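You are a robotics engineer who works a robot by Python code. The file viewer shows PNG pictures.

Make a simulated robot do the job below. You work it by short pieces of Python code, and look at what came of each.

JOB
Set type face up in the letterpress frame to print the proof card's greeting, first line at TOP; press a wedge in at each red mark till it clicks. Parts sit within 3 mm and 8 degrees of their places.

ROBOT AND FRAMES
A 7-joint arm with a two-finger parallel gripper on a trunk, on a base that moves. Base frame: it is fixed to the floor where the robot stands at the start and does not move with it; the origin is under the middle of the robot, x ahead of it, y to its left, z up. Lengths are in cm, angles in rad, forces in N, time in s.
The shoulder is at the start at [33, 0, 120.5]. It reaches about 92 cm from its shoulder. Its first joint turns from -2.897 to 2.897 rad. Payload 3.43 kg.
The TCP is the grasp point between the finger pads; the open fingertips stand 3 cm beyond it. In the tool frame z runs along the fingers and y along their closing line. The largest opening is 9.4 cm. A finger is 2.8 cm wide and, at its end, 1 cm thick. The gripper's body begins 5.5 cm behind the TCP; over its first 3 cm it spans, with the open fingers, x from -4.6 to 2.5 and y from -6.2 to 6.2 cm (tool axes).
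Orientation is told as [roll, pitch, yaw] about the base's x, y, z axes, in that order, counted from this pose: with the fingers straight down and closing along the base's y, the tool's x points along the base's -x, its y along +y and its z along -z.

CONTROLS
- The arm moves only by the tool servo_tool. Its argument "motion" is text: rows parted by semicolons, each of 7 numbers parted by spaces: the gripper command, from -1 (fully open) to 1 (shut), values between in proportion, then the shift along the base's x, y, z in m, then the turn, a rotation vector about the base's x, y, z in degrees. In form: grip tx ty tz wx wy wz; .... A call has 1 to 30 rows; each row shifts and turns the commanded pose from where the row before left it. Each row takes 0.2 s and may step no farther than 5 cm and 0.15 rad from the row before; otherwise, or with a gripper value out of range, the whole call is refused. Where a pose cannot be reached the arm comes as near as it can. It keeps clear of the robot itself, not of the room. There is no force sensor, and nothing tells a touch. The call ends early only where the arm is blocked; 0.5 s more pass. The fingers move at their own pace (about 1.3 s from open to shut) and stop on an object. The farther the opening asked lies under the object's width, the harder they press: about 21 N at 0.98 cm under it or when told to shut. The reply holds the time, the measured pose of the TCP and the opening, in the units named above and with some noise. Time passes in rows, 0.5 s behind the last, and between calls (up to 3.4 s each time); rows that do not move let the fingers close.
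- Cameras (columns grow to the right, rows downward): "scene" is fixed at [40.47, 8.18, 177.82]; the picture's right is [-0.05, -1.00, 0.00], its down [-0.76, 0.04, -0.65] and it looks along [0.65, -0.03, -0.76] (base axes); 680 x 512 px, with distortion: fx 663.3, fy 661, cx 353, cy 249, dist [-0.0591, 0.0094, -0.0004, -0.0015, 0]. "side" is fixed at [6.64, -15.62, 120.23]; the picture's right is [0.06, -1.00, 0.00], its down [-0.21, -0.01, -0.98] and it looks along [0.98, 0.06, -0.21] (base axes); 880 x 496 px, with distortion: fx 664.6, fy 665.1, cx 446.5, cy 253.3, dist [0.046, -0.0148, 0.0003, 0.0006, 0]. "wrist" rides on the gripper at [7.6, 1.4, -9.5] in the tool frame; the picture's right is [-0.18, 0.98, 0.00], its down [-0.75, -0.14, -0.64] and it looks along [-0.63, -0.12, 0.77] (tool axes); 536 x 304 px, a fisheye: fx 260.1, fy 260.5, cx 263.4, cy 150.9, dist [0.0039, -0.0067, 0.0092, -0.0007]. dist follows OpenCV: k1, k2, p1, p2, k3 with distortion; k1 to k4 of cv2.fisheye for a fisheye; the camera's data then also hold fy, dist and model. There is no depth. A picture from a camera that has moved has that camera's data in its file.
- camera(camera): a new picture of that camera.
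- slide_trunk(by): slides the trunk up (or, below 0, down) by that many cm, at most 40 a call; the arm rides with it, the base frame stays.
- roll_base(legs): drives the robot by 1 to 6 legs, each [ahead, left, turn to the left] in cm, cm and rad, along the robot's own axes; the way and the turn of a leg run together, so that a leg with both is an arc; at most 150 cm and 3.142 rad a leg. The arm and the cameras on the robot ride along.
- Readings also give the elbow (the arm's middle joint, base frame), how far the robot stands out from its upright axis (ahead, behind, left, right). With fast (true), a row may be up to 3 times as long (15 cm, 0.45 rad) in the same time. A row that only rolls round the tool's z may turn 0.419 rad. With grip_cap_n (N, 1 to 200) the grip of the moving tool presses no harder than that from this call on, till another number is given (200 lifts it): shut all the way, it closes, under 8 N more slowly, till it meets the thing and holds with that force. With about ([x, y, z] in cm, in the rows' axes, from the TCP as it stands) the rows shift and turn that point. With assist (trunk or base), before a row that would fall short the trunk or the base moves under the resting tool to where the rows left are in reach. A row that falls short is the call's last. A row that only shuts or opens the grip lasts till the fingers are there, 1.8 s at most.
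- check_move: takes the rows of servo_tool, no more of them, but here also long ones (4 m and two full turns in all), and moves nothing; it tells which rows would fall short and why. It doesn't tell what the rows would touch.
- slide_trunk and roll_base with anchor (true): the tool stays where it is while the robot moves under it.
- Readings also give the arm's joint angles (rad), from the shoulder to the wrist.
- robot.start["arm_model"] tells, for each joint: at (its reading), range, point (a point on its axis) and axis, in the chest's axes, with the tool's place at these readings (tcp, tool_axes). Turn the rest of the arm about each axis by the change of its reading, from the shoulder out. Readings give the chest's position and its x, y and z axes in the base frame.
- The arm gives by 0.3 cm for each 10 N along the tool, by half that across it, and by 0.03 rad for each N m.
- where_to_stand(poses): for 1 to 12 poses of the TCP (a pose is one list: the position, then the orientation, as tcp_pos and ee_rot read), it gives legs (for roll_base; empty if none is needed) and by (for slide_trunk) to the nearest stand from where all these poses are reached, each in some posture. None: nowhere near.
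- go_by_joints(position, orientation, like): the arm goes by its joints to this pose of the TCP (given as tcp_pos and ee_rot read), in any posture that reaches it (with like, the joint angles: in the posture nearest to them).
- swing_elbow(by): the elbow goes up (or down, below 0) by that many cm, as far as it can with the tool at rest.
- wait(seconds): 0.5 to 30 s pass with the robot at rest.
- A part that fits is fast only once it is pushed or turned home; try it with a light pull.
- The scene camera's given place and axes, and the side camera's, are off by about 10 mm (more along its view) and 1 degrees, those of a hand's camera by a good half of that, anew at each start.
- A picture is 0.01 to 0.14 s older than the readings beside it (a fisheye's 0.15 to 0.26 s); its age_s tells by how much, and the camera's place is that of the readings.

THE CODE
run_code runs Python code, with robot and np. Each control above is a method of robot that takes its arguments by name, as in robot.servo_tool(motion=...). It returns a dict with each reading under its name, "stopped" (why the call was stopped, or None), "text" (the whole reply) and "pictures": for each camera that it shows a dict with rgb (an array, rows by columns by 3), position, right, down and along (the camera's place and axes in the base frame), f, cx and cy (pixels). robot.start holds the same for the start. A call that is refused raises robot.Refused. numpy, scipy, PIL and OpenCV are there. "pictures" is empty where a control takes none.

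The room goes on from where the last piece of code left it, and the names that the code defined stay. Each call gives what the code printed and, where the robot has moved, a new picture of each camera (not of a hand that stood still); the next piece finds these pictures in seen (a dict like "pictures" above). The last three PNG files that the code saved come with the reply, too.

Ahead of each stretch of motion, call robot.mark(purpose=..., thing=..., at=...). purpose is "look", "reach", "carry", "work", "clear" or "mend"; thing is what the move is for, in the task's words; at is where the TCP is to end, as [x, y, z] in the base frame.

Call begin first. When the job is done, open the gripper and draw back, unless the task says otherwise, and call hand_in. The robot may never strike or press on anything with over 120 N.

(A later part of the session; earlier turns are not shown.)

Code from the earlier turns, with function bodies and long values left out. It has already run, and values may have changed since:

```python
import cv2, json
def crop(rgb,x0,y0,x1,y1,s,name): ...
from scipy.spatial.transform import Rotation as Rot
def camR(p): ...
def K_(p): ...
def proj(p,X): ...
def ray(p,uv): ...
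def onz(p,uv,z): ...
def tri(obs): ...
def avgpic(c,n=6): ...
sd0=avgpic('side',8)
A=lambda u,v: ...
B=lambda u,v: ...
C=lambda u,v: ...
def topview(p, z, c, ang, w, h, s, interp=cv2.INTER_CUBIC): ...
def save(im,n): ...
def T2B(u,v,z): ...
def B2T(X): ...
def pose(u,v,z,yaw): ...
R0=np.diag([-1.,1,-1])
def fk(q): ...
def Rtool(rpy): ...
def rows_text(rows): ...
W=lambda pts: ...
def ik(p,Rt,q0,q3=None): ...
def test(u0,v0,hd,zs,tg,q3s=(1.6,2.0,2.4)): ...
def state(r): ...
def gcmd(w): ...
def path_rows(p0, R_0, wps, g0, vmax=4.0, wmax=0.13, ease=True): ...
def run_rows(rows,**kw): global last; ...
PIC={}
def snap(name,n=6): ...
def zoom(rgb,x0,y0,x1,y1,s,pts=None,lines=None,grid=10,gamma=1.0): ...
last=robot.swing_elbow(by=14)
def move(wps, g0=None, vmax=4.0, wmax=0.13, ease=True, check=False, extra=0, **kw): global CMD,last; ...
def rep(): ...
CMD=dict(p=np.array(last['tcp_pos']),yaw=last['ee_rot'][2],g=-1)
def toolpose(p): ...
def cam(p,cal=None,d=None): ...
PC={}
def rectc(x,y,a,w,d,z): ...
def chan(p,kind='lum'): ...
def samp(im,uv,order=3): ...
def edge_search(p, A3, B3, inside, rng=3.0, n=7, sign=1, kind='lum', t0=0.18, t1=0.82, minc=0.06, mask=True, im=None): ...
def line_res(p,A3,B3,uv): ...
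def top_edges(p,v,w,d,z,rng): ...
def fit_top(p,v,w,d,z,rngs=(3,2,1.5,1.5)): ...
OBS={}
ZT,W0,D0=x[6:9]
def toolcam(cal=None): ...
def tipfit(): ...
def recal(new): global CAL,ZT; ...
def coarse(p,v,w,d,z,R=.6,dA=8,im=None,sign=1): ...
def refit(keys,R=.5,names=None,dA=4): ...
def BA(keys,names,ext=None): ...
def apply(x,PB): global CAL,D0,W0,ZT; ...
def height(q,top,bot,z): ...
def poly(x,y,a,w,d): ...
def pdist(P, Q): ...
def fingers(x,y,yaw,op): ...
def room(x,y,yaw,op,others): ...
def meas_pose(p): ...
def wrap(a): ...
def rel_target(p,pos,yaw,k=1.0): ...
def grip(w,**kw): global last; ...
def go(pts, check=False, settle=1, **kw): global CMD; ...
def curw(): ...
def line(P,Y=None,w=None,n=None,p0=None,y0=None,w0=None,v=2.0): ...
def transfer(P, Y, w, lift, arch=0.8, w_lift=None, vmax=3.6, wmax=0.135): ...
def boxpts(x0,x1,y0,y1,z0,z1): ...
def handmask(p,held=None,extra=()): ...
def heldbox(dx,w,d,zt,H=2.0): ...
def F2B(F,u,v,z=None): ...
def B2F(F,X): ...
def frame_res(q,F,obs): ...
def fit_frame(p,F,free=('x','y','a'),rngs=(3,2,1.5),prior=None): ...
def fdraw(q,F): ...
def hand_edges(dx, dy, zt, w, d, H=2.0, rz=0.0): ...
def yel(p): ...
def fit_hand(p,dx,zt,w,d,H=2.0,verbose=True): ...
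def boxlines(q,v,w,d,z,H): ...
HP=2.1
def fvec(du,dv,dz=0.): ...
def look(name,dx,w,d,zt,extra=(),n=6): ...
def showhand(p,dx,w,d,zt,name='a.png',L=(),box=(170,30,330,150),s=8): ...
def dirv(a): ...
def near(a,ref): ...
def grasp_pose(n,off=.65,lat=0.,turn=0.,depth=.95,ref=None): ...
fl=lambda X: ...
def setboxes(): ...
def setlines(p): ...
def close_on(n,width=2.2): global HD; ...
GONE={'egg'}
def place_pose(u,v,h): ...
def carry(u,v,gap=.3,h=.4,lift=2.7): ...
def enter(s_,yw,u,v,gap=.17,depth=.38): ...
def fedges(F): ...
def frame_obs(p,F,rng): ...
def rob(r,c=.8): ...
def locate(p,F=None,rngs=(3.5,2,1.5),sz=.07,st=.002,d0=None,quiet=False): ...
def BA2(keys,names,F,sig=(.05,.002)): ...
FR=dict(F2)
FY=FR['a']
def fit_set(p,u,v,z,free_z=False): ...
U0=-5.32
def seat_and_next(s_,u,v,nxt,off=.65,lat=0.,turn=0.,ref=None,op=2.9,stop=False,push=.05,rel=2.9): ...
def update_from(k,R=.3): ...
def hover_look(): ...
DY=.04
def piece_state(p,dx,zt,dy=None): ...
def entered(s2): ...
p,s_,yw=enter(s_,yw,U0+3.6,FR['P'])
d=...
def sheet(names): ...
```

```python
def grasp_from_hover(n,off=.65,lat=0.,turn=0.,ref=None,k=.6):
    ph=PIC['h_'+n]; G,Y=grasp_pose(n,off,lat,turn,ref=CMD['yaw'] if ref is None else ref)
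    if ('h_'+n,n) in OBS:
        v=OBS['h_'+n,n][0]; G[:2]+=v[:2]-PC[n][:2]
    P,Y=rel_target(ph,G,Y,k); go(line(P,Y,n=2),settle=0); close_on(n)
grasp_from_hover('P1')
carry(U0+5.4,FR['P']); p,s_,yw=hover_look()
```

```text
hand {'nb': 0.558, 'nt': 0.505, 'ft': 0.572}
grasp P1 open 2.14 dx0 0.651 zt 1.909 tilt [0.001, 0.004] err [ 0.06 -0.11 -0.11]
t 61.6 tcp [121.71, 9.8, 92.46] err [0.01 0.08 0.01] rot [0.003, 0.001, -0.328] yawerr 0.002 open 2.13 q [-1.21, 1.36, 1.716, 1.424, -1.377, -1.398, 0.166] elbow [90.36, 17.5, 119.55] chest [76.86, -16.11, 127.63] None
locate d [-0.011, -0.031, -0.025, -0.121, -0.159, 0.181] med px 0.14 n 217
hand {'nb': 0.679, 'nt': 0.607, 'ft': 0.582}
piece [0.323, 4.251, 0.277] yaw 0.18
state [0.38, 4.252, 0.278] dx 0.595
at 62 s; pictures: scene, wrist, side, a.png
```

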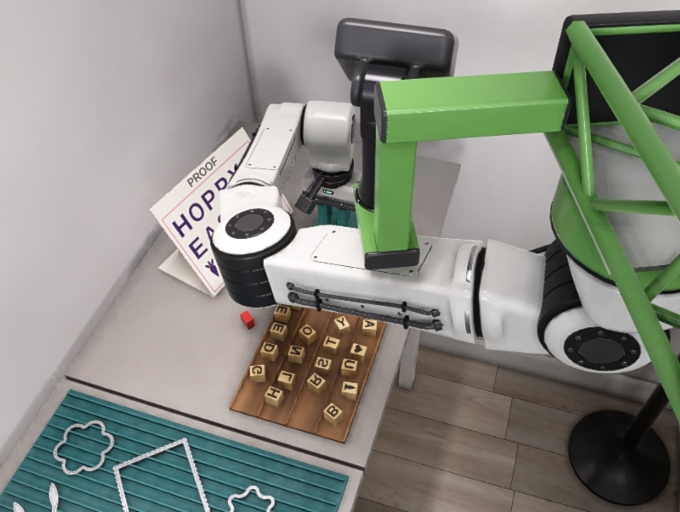

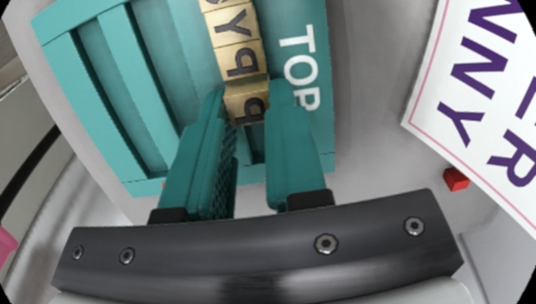

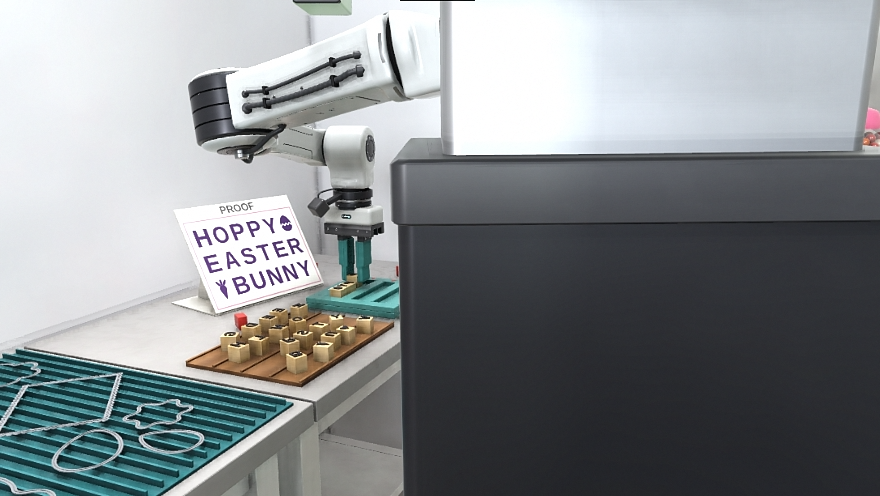

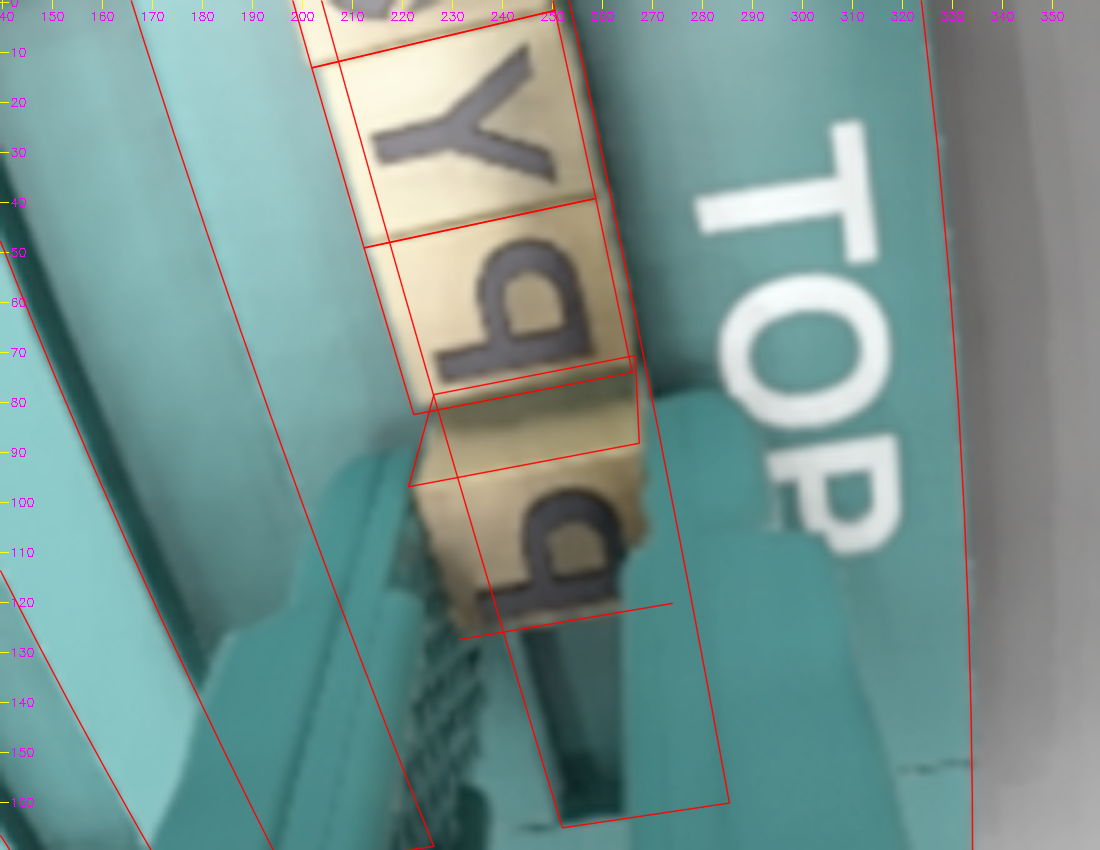

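```python
def step(u,v,nxt,u2=None,v2=None,**kw):
    global p,s_,yw
    p,s_,yw=enter(s_,yw,u,v)
    if not entered(s_):
        showhand(p,HD['dx'],1.8,2.2,HD['zt'],L=setlines(p),box=(160,20,340,160),s=7); return False
    ph=seat_and_next(s_,u,v,nxt,**kw)
    if nxt is None: return True
    if kw.get('stop'):
        d=update_from('h_'+nxt); q=cam(ph)
        save(zoom(ph['rgb'],100,0,420,200,4,None,[proj(q,rectc(*OBS['h_'+nxt,n][0],W0,D0,ZT)[[0,1,2,3,0]]) for n in d],gamma=.8),'a.png'); return True
    save(zoom(PIC['g_'+nxt]['rgb'],100,0,420,170,3,gamma=.8),'b.png')
    if not 2.0<last['opening']<2.25: print('odd grasp'); return False
    carry(u2,v2); p,s_,yw=hover_look(); return True
step(U0+5.4,FR['P'],'O',U0+7.2,FR['P'],lat=.1,op=2.9)
```

```text
t 62.8 tcp [121.5, 9.79, 91.79] err [-0.06  0.06 -0.  ] rot [0.003, 0.001, -0.328] yawerr 0.005 open 2.13 q [-1.211, 1.351, 1.721, 1.421, -1.368, -1.391, 0.169] elbow [90.23, 17.64, 119.14] chest [76.86, -16.11, 127.63] None
locate d [-0.052, -0.031, -0.049, -0.022, -0.228, 0.125] med px 0.15 n 213
hand {'nt': 0.597, 'ft': 0.579}
piece [0.229, 4.212, -0.279] yaw 0.22
entered True z err -0.00
t 63.5 tcp [121.26, 9.89, 91.28] err [-0.11  0.1  -0.06] rot [0.003, 0.001, -0.328] yawerr 0.005 open 2.13 q [-1.215, 1.344, 1.724, 1.421, -1.363, -1.386, 0.169] elbow [90.07, 17.47, 118.5] chest [76.85, -16.11, 127.63] None
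released P1 want 0.08 4.21 ([0.11, 4.26], -1.4, 0.5, [7, 3, 4, 7])
room [('T', np.float64(0.45)), ('E1', np.float64(0.98))]
t 67.4 tcp [101.0, 13.81, 90.85] err [ 0.13 -0.1   0.04] rot [-0.002, 0.005, -0.798] yawerr 0.003 open 2.9 q [-1.772, 1.424, 1.899, 1.902, -1.316, -1.319, 0.695] elbow [69.83, 19.74, 120.46] chest [76.75, -16.09, 127.3] None
hand {'nb': 0.543, 'nt': 0.671, 'ft': 0.636}
grasp O open 2.13 dx0 0.735 zt 1.981 tilt [-0.002, 0.005] err [ 0.14 -0.09  0.01]
t 71.3 tcp [123.4, 9.11, 92.45] err [-0.08 -0.   -0.07] rot [-0.003, -0.002, -0.332] yawerr -0.002 open 2.12 q [-1.157, 1.36, 1.71, 1.365, -1.391, -1.391, 0.178] elbow [92.04, 16.91, 119.48] chest [76.73, -16.17, 127.62] None
locate d [0.085, -0.008, 0.03, -0.029, -0.097, 0.166] med px 0.13 n 210
hand {'nb': 0.772, 'nt': 0.69, 'ft': 0.67}
piece [2.262, 4.2, 0.304] yaw 0.01
state [2.317, 4.2, 0.304] dx 0.680
at 71 s; pictures: scene, wrist, side, b.png, a.png
```

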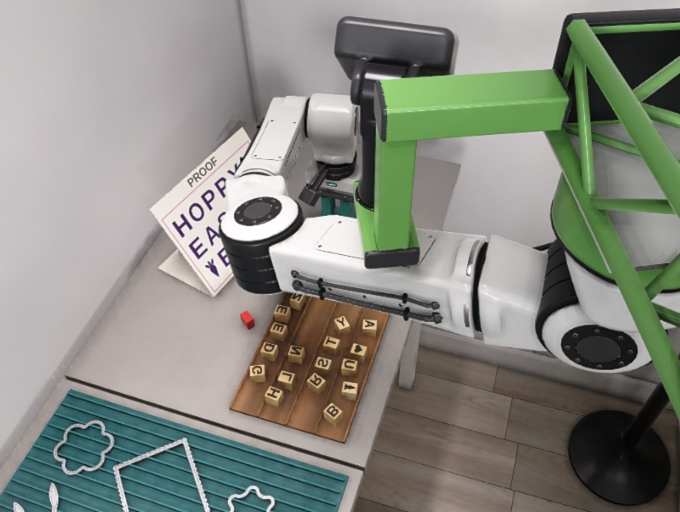

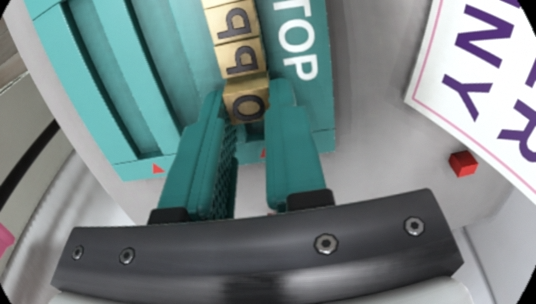

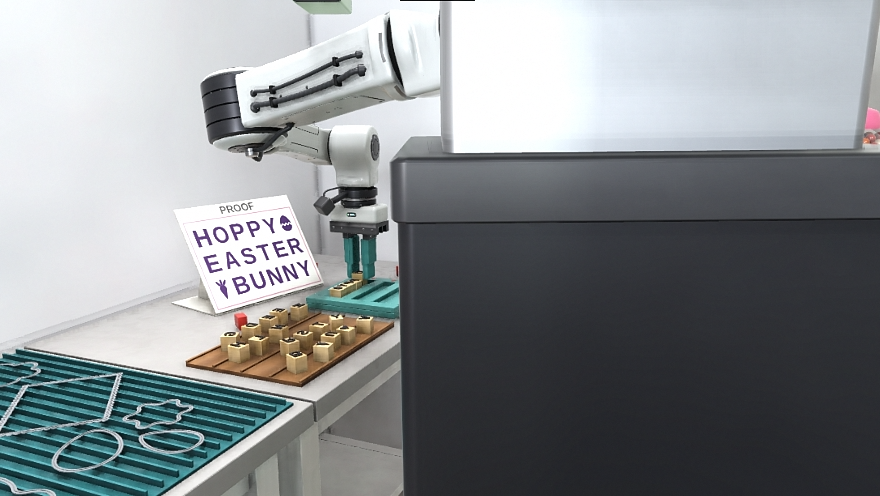

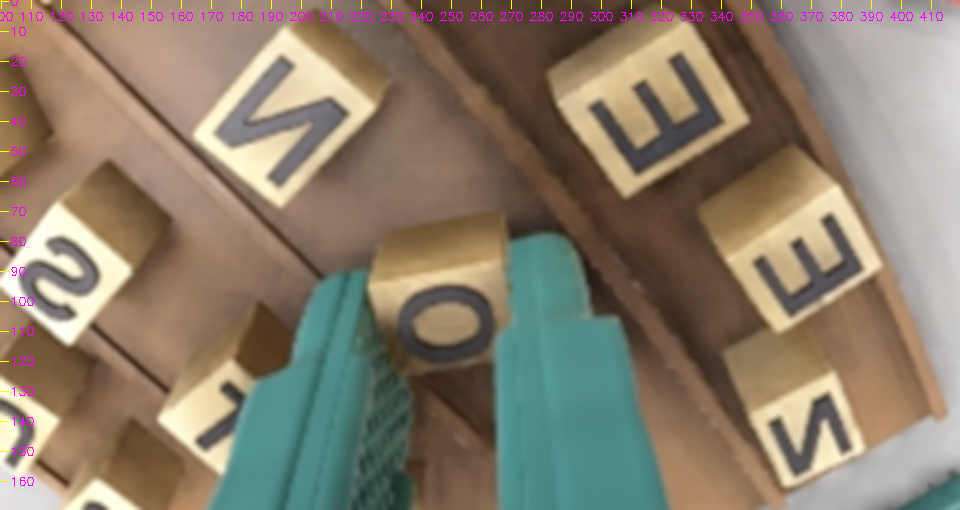

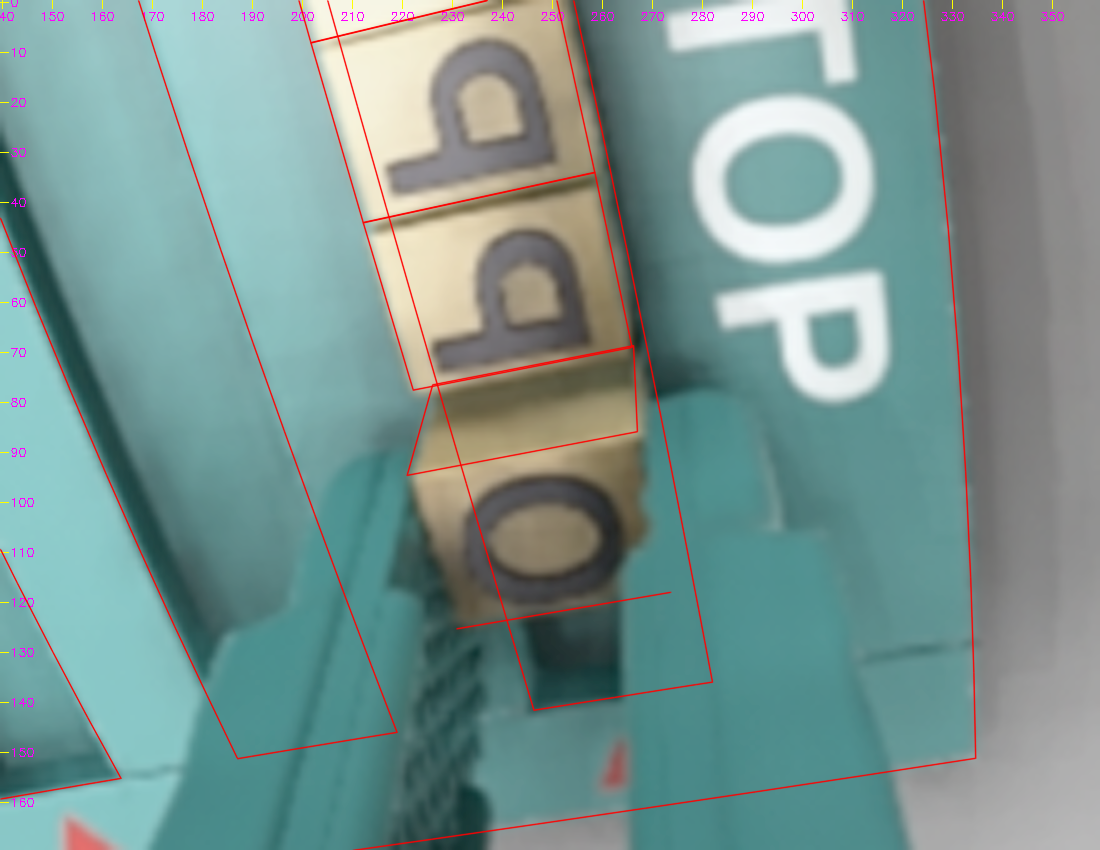

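```python
step(U0+7.2,FR['P'],'H',U0+9.0,FR['P'],op=2.85,off=.6,push=.1)
```

```text
t 72.3 tcp [123.1, 9.31, 91.87] err [-0.13  0.1   0.03] rot [-0.003, -0.002, -0.332] yawerr -0.002 open 2.12 q [-1.166, 1.351, 1.716, 1.368, -1.384, -1.386, 0.18] elbow [91.73, 17.13, 119.42] chest [76.73, -16.17, 127.62] None
locate d [0.06, -0.102, 0.048, -0.107, -0.144, 0.175] med px 0.13 n 213
hand {'nt': 0.676, 'ft': 0.67}
piece [1.929, 4.215, -0.252] yaw 0.06
entered True z err 0.03
t 73.0 tcp [123.15, 9.34, 91.31] err [ 0.06  0.08 -0.05] rot [-0.003, -0.002, -0.332] yawerr -0.002 open 2.12 q [-1.166, 1.342, 1.719, 1.365, -1.377, -1.381, 0.183] elbow [91.53, 16.97, 118.56] chest [76.73, -16.18, 127.62] None
released O want 1.88 4.21 ([1.93, 4.29], -0.1, 0.39, [7, 0, 4, 5])
room [('L', np.float64(0.45)), ('G', np.float64(0.4))]
t 77.7 tcp [89.67, 18.9, 90.81] err [-0.15  0.09  0.  ] rot [-0.001, 0.001, -0.429] yawerr -0.006 open 2.93 q [-2.1, 1.445, 1.929, 1.937, -1.316, -1.29, 0.616] elbow [58.46, 15.96, 121.21] chest [76.79, -16.15, 127.28] None
hand {'nb': 0.475, 'nt': 0.408}
grasp H open 2.14 dx0 0.434 zt 2.193 tilt [-0.001, 0.002] err [-0.2   0.1   0.21]
t 82.5 tcp [125.01, 8.52, 92.81] err [ 0.11 -0.11  0.08] rot [0.001, 0.001, -0.337] yawerr -0.007 open 2.14 q [-1.112, 1.367, 1.695, 1.326, -1.398, -1.405, 0.18] elbow [93.32, 16.27, 119.41] chest [76.8, -16.15, 127.29] None
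locate d [0.031, -0.064, -0.027, -0.028, -0.033, 0.162] med px 0.13 n 189
hand {'nb': 0.65, 'nt': 0.413, 'ft': 0.464}
piece [4.139, 4.134, 0.393] yaw -0.29
state [4.134, 4.134, 0.393] dx 0.439
at 83 s; pictures: scene, wrist, side, b.png, a.png
```

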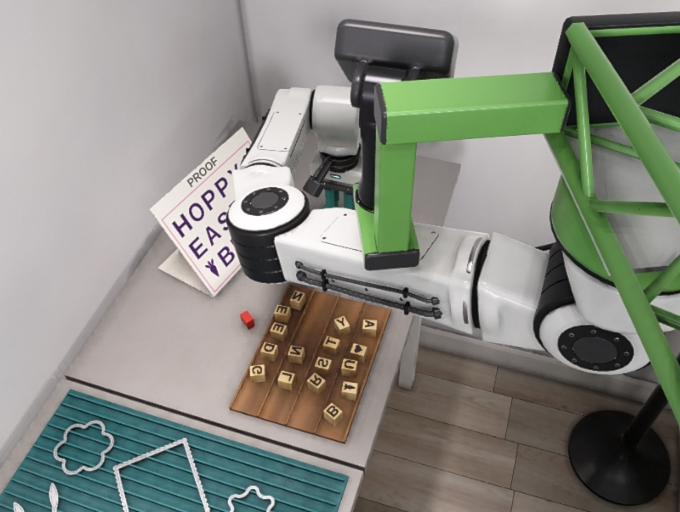

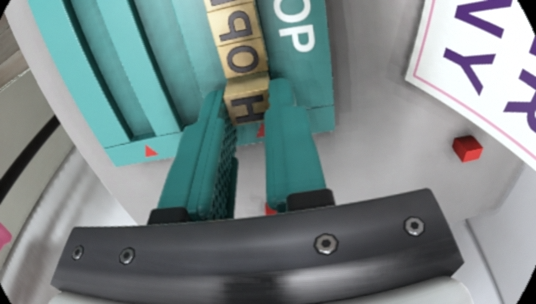

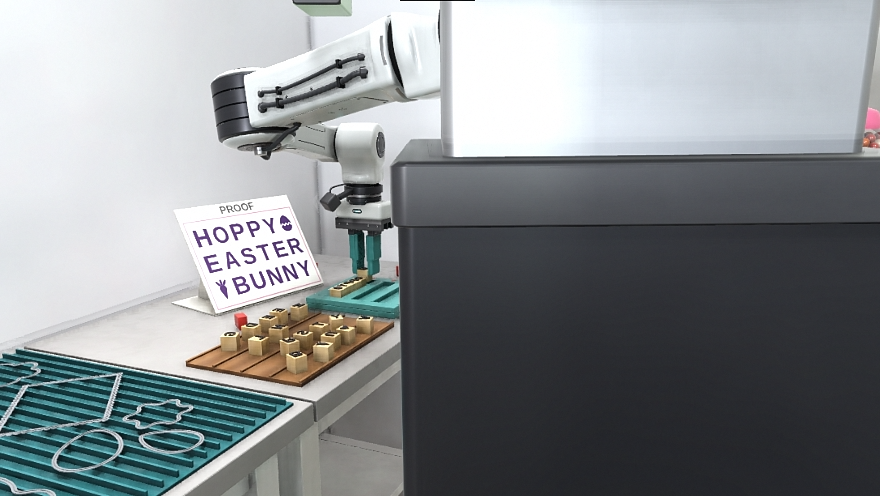

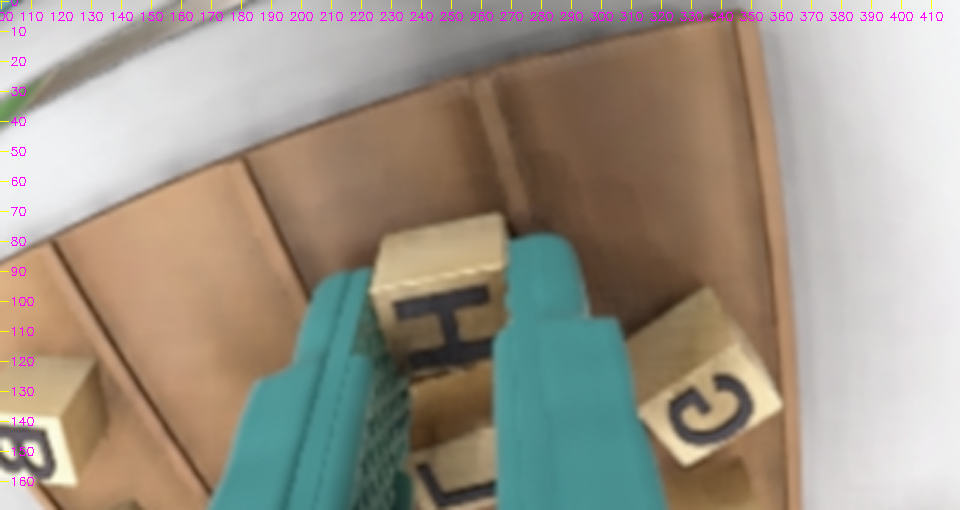

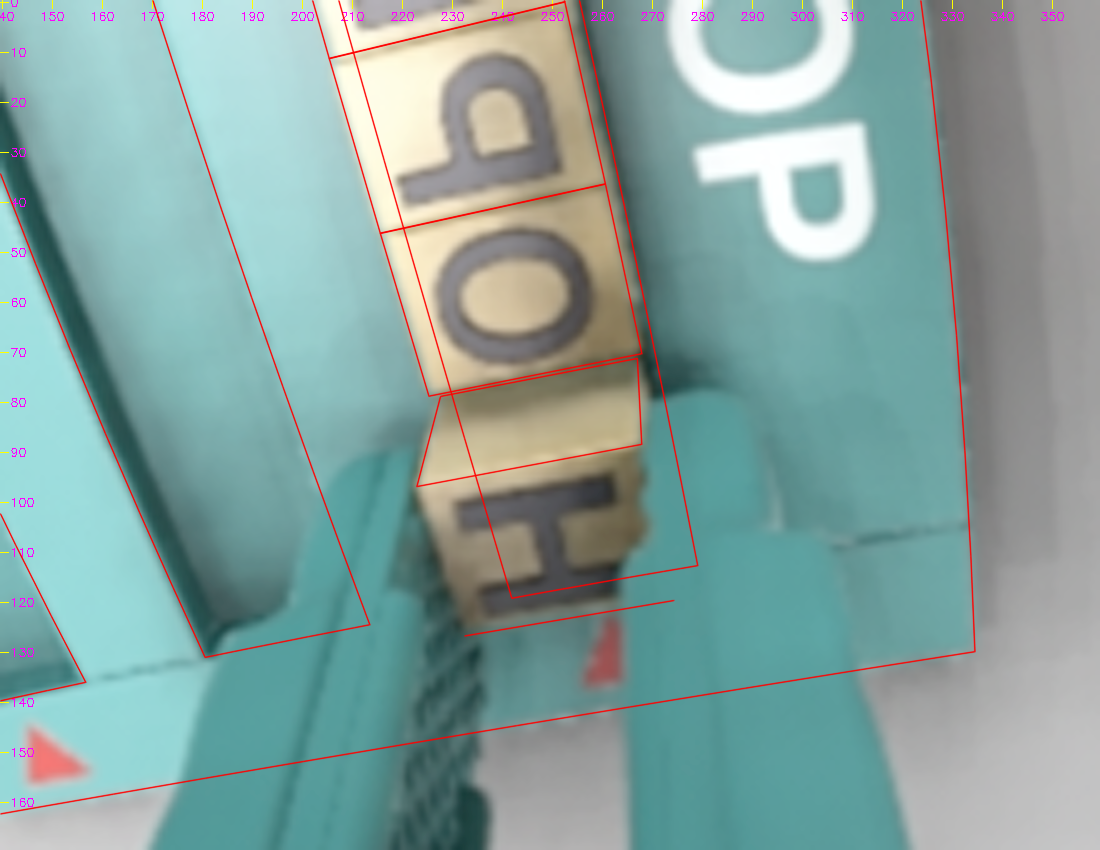

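```python
for off in(0,.3,.5,.65):
    G,Y=grasp_pose('R',off,0,0,ref=FY+2.8); print(off,np.degrees(Y-FY),room(G[0],G[1],Y,2.9,[k for k in PC if k not in GONE and k!='R']))
HD['zt']=2.12; HD['dx']=.47; s_,yw=piece_state(p,HD['dx'],HD['zt'])
step(U0+9.0,FR['P'],'R',stop=True,off=.5,lat=.1,ref=FY+2.8,op=2.9,push=.1)
```

```text
0 159.5003202988936 [('S', np.float64(0.38)), ('car', np.float64(1.15))]
0.3 159.5003202988936 [('L', np.float64(0.49)), ('car', np.float64(1.3))]
0.5 159.5003202988936 [('L', np.float64(0.41)), ('car', np.float64(1.4))]
0.65 159.5003202988936 [('L', np.float64(0.35)), ('car', np.float64(1.47))]
t 83.5 tcp [124.79, 8.62, 91.97] err [ 0.11 -0.16  0.08] rot [0.0, 0.002, -0.327] yawerr -0.002 open 2.14 q [-1.115, 1.353, 1.7, 1.321, -1.386, -1.396, 0.176] elbow [93.45, 16.28, 119.01] chest [76.8, -16.15, 127.29] None
locate d [-0.047, 0.043, 0.02, 0.046, -0.059, 0.151] med px 0.13 n 196
hand {'nb': 0.634, 'nt': 0.536, 'ft': 0.508}
piece [3.802, 4.206, -0.287] yaw 0.23
entered True z err 0.08
t 84.3 tcp [124.67, 8.72, 91.7] err [ 0.2  -0.13  0.25] rot [0.0, 0.0, -0.327] yawerr -0.002 open 2.14 q [-1.121, 1.347, 1.703, 1.323, -1.381, -1.391, 0.178] elbow [93.25, 16.27, 118.78] chest [76.81, -16.16, 127.29] None
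released H want 3.68 4.21 ([3.7, 4.24], -0.2, 0.58, [7, 6, 3, 7])
room [('L', np.float64(0.5)), ('car', np.float64(1.31))]
t 90.6 tcp [90.94, 12.86, 93.28] err [ 0.14 -0.11 -0.13] rot [-0.005, 0.004, 2.448] yawerr -0.006 open 2.92 q [-2.173, 1.204, 1.752, 2.143, -1.166, -1.618, -2.358] elbow [57.71, 12.65, 113.78] chest [76.78, -16.23, 127.53] None
h_R ['G', 'D', 'E1', 'E2', 'N1', 'S', 'B', 'car']
{'G': [0.11, 0.02, -0.01], 'D': [0.06, 0.02, 0.02], 'E1': [0.09, 0.01, 0.0], 'E2': [0.11, 0.01, -0.0], 'N1': [0.07, 0.0, -0.0], 'S': [0.04, 0.0, -0.0], 'B': [0.05, 0.04, 0.0], 'car': [0.03, 0.0, -0.0]}
at 91 s; pictures: scene, wrist, side, a.png
```

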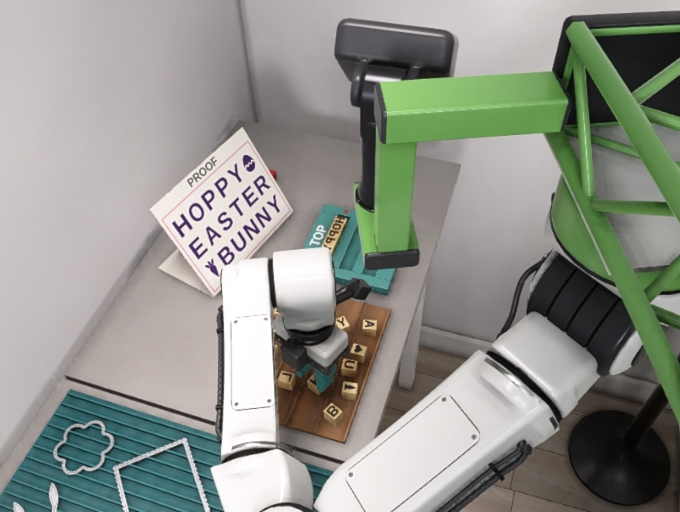

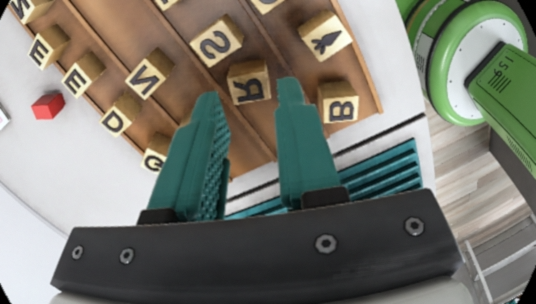

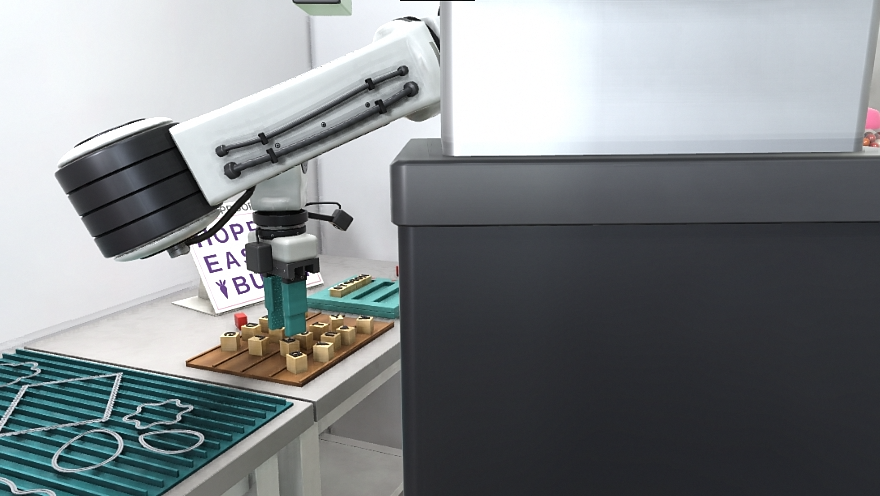

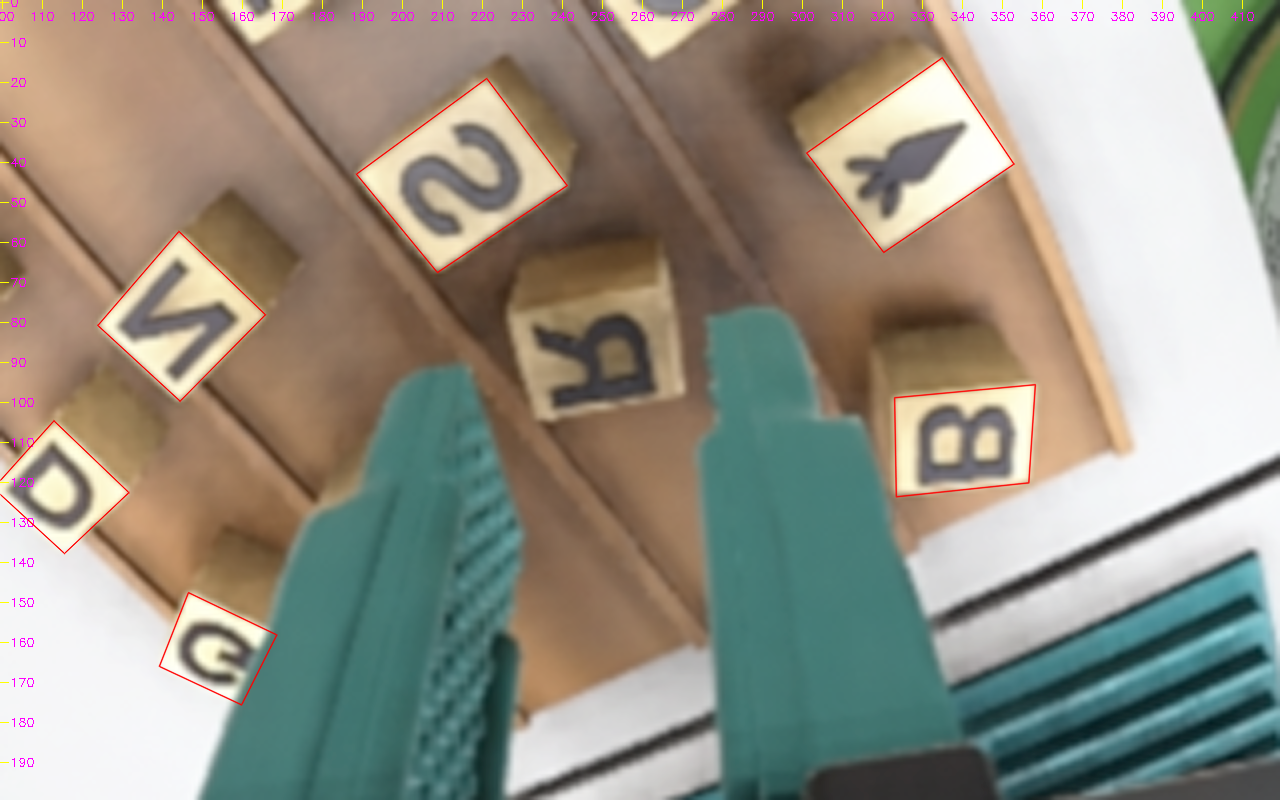

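```python
t=topview(cam(PIC['h_R']),ZT+.12,OBS['h_R','S'][0][:2],OBS['h_R','S'][0][2],2.4,2.8,200)[:,::-1]
save(np.hstack([t,t[::-1,::-1]]),'c.png')
PC['R'][:2]+=[.04,.01]
grasp_from_hover('R',off=.5,lat=.08)
carry(U0,0); p,s_,yw=hover_look()
```

```text
hand {'nb': 0.47, 'nt': 0.411, 'ft': 0.446}
grasp R open 2.09 dx0 0.540 zt 2.001 tilt [-0.004, 0.002] err [ 0.17 -0.09 -0.15]
t 98.3 tcp [115.17, 7.36, 92.48] err [ 0.05 -0.16 -0.06] rot [-0.002, 0.001, -0.33] yawerr -0.000 open 2.09 q [-1.353, 1.382, 1.789, 1.689, -1.356, -1.382, 0.038] elbow [85.56, 19.06, 120.42] chest [76.76, -16.12, 127.76] None
locate d [-0.054, -0.009, 0.053, -0.076, 0.04, 0.026] med px 0.11 n 121
hand {'nb': 0.502, 'nt': 0.415, 'ft': 0.461}
piece [-5.006, -0.121, 0.315] yaw -0.02
state [-4.904, -0.121, 0.315] dx 0.438
at 98 s; pictures: scene, wrist, side, c.png, a.png
```

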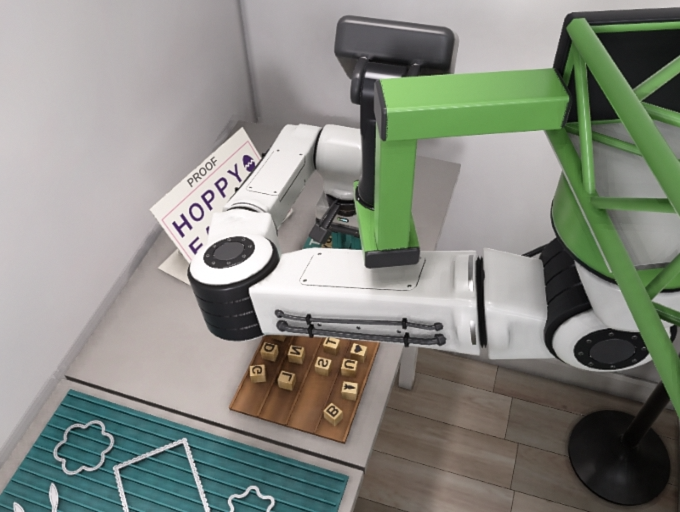

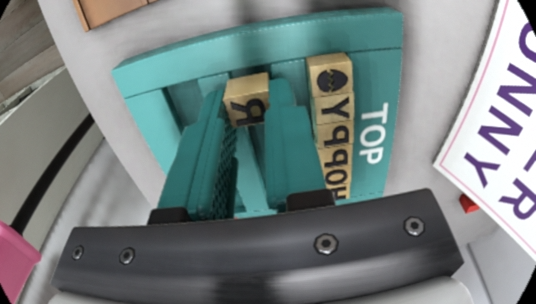

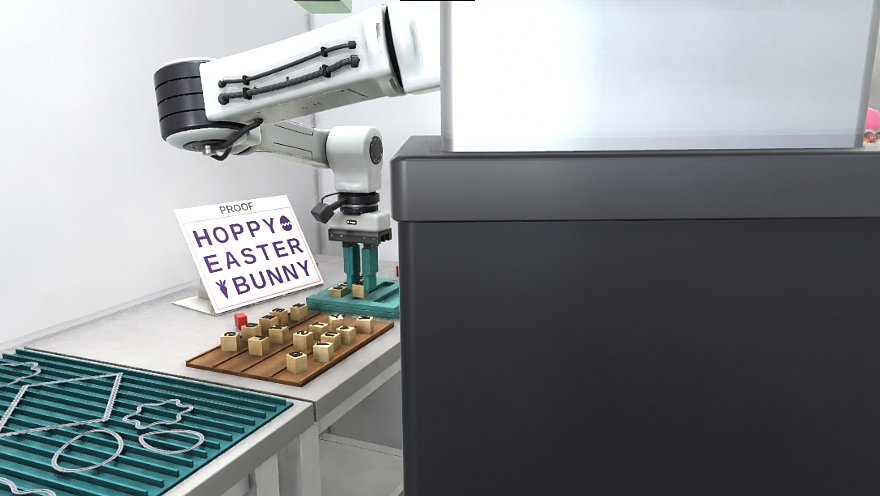

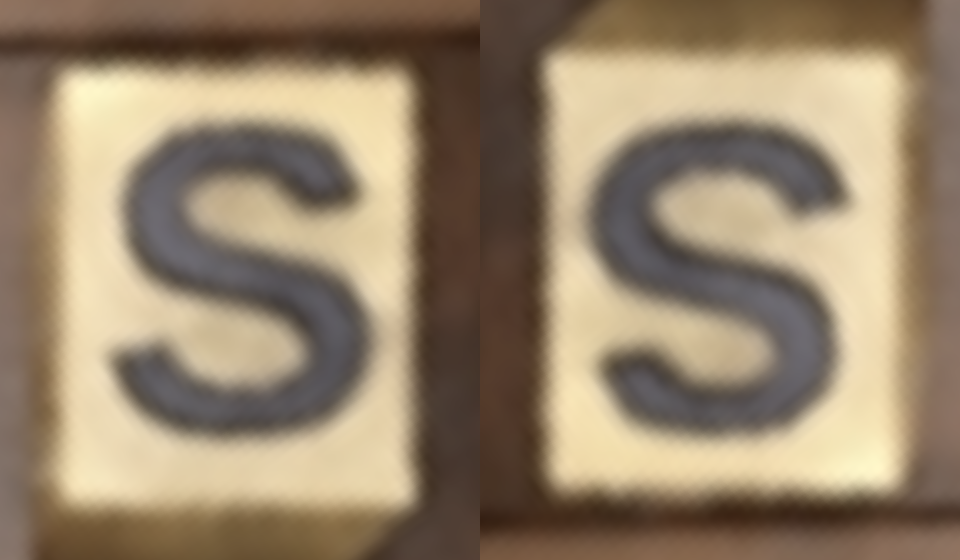

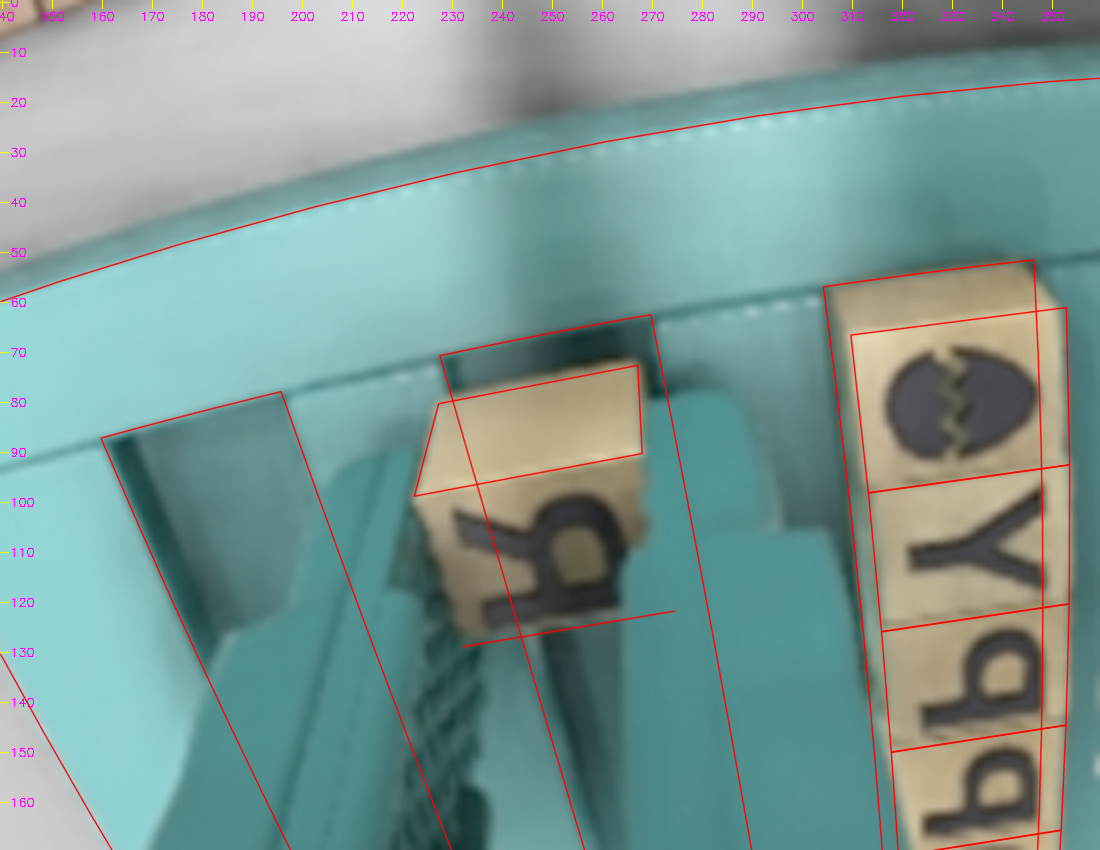

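```python
HD['dx']=.47; s_,yw=piece_state(p,HD['dx'],HD['zt'])
step(U0,0,'E1',U0+1.8,0,op=2.9,push=.07)
```

```text
t 99.2 tcp [114.95, 7.52, 91.83] err [-0.01 -0.19 -0.02] rot [-0.002, 0.0, -0.329] yawerr 0.000 open 2.09 q [-1.36, 1.372, 1.798, 1.684, -1.344, -1.375, 0.047] elbow [85.06, 19.17, 119.43] chest [76.76, -16.12, 127.76] None
locate d [-0.039, 0.02, 0.148, -0.068, 0.037, 0.045] med px 0.15 n 113
hand {'nb': 0.488, 'nt': 0.409, 'ft': 0.46}
piece [-5.189, 0.015, -0.248] yaw 0.03
entered True z err -0.02
t 99.9 tcp [114.83, 7.57, 91.41] err [ 0.06 -0.2   0.04] rot [-0.001, -0.001, -0.33] yawerr -0.001 open 2.09 q [-1.363, 1.367, 1.801, 1.684, -1.337, -1.368, 0.049] elbow [84.72, 19.41, 119.61] chest [76.77, -16.13, 127.76] None
released R want -5.32 0.00 ([-5.38, 0.04], 0.5, 0.37, [7, 2, 1, 7])
room [('E2', np.float64(1.29)), ('E2', np.float64(0.49))]
t 103.8 tcp [101.62, 18.71, 90.84] err [-0.03 -0.06  0.03] rot [-0.002, 0.003, -0.349] yawerr -0.003 open 2.92 q [-1.766, 1.421, 1.869, 1.751, -1.363, -1.312, 0.4] elbow [70.09, 19.92, 120.62] chest [76.77, -16.25, 127.22] None
hand {'nb': 0.637, 'nt': 0.686, 'ft': 0.672}
grasp E1 open 2.11 dx0 0.677 zt 1.922 tilt [-0.002, 0.003] err [-0.02 -0.04 -0.02]
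t 107.5 tcp [116.95, 6.78, 92.43] err [-0.   -0.12 -0.03] rot [0.001, -0.001, -0.332] yawerr -0.002 open 2.11 q [-1.304, 1.375, 1.775, 1.644, -1.358, -1.382, 0.038] elbow [87.18, 18.84, 120.04] chest [76.67, -16.2, 127.82] None
locate d [-0.11, -0.033, 0.016, -0.041, -0.014, 0.179] med px 0.10 n 117
hand {'nb': 0.714, 'nt': 0.647, 'ft': 0.683}
piece [-3.245, -0.152, 0.402] yaw 0.01
state [-3.233, -0.152, 0.402] dx 0.665
at 108 s; pictures: scene, wrist, side, b.png, a.png
```

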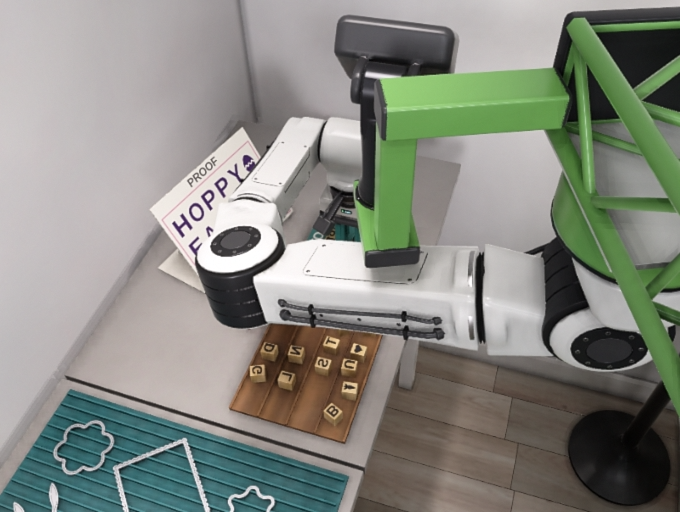

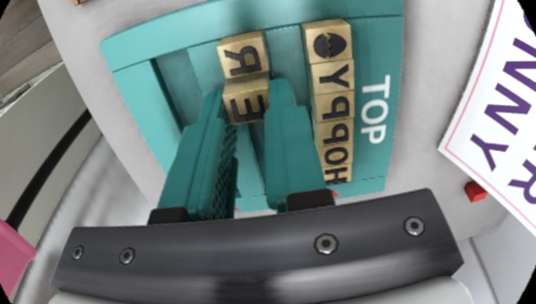

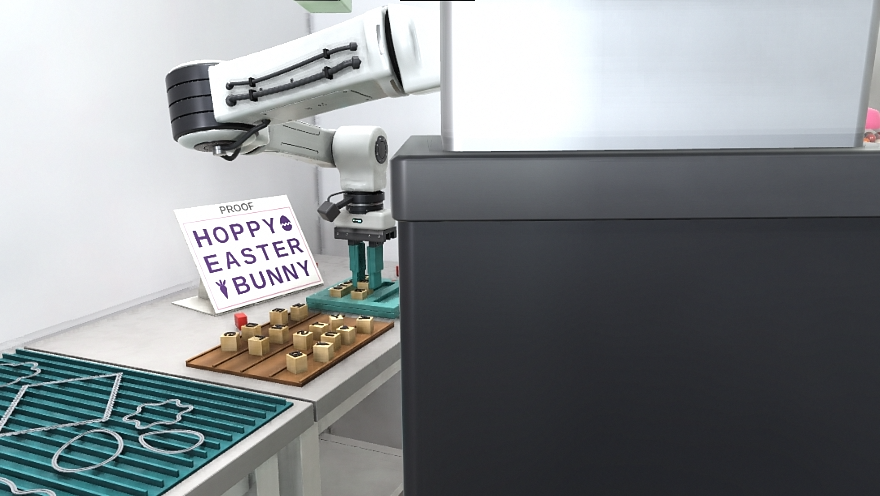

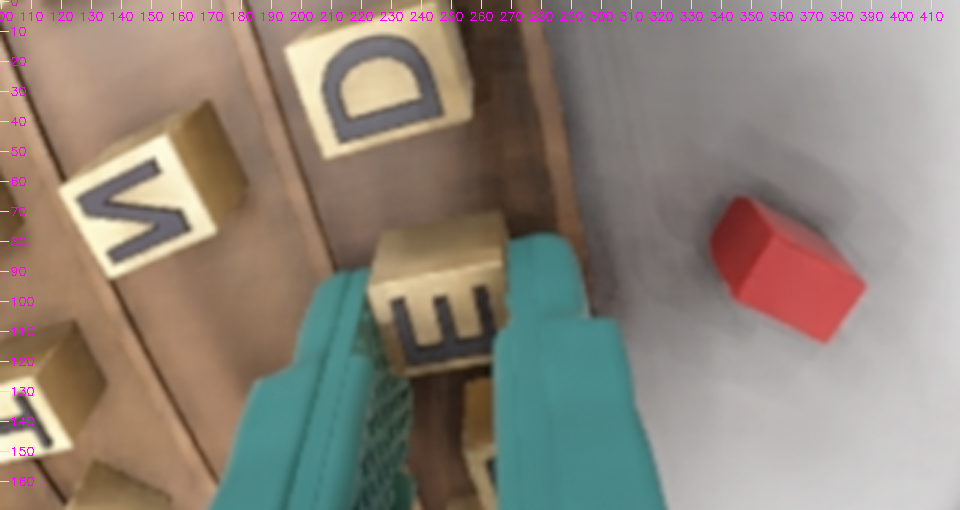

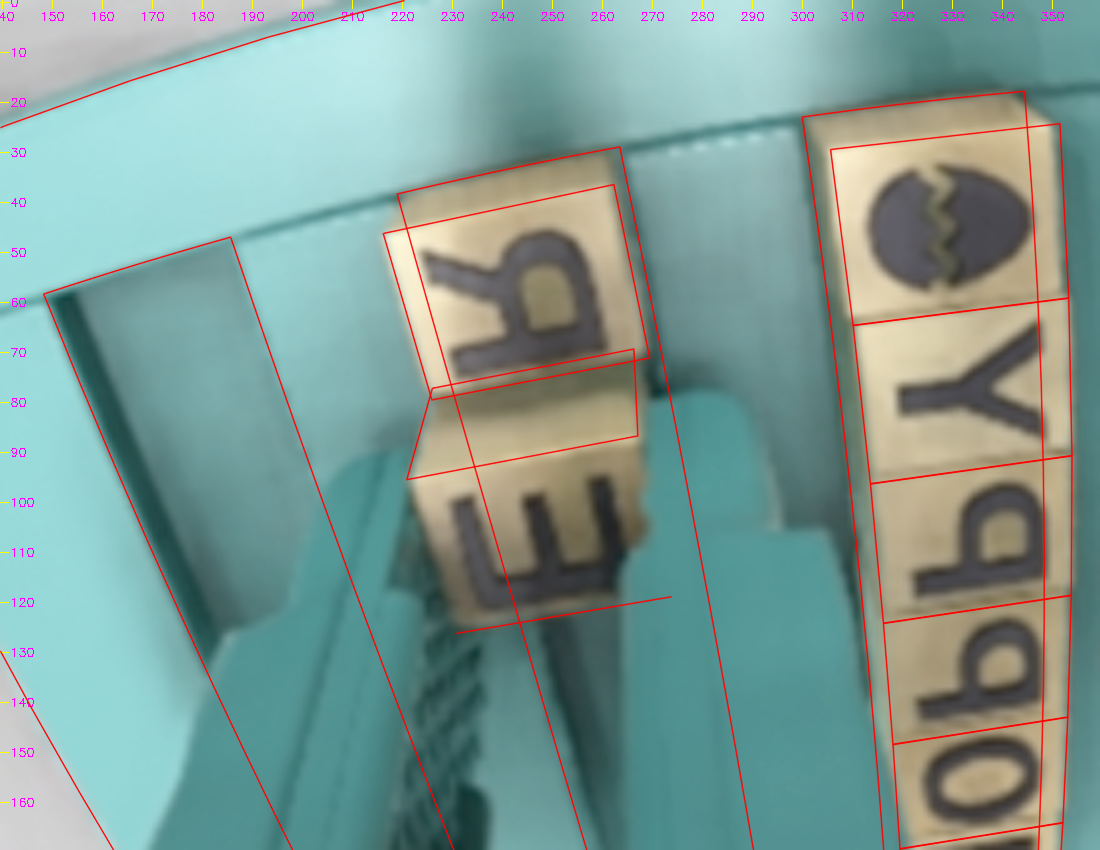

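```python
step(U0+1.8,0,'T',U0+3.6,0,op=3.0,push=.08)
```

```text
t 108.5 tcp [116.95, 7.07, 91.72] err [ 0.06 -0.01  0.04] rot [0.001, -0.001, -0.332] yawerr -0.002 open 2.11 q [-1.304, 1.363, 1.782, 1.632, -1.347, -1.374, 0.045] elbow [86.86, 18.83, 119.18] chest [76.67, -16.2, 127.82] None
locate d [-0.026, -0.082, 0.145, -0.04, -0.016, 0.247] med px 0.12 n 116
hand {'nt': 0.698, 'ft': 0.681}
piece [-3.244, 0.042, -0.298] yaw 0.04
entered True z err 0.04
t 109.3 tcp [116.63, 7.0, 91.38] err [ 0.08 -0.19  0.13] rot [0.0, -0.005, -0.331] yawerr -0.001 open 2.11 q [-1.314, 1.358, 1.787, 1.637, -1.34, -1.368, 0.049] elbow [86.29, 19.18, 119.18] chest [76.68, -16.21, 127.82] None
released E1 want -3.52 0.00 ([-3.57, -0.0], 2.0, 0.68, [0, 6, 0, 4])
room [('heart', np.float64(0.78)), ('Y2', np.float64(1.78))]
t 113.1 tcp [98.73, 10.06, 90.88] err [-0.   -0.16  0.07] rot [-0.004, -0.006, -0.358] yawerr 0.002 open 2.9 q [-1.812, 1.429, 1.939, 2.039, -1.274, -1.311, 0.154] elbow [68.33, 19.6, 120.89] chest [76.81, -16.15, 127.23] None
hand {'nb': 0.65, 'nt': 0.684, 'ft': 0.658}
grasp T open 2.1 dx0 0.709 zt 1.985 tilt [0.003, -0.002] err [ 0.01 -0.18  0.04]
t 116.7 tcp [118.71, 6.2, 92.46] err [ 0.02 -0.1  -0.07] rot [0.0, -0.003, -0.334] yawerr -0.004 open 2.1 q [-1.253, 1.381, 1.763, 1.602, -1.372, -1.386, 0.033] elbow [88.61, 18.44, 119.67] chest [76.85, -16.2, 127.4] None
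locate d [-0.009, -0.078, 0.008, 0.025, -0.127, 0.255] med px 0.09 n 115
hand {'nt': 0.738, 'ft': 0.76}
piece [-1.292, -0.186, 0.306] yaw -0.05
state [-1.332, -0.186, 0.306] dx 0.749
at 117 s; pictures: scene, wrist, side, b.png, a.png
```

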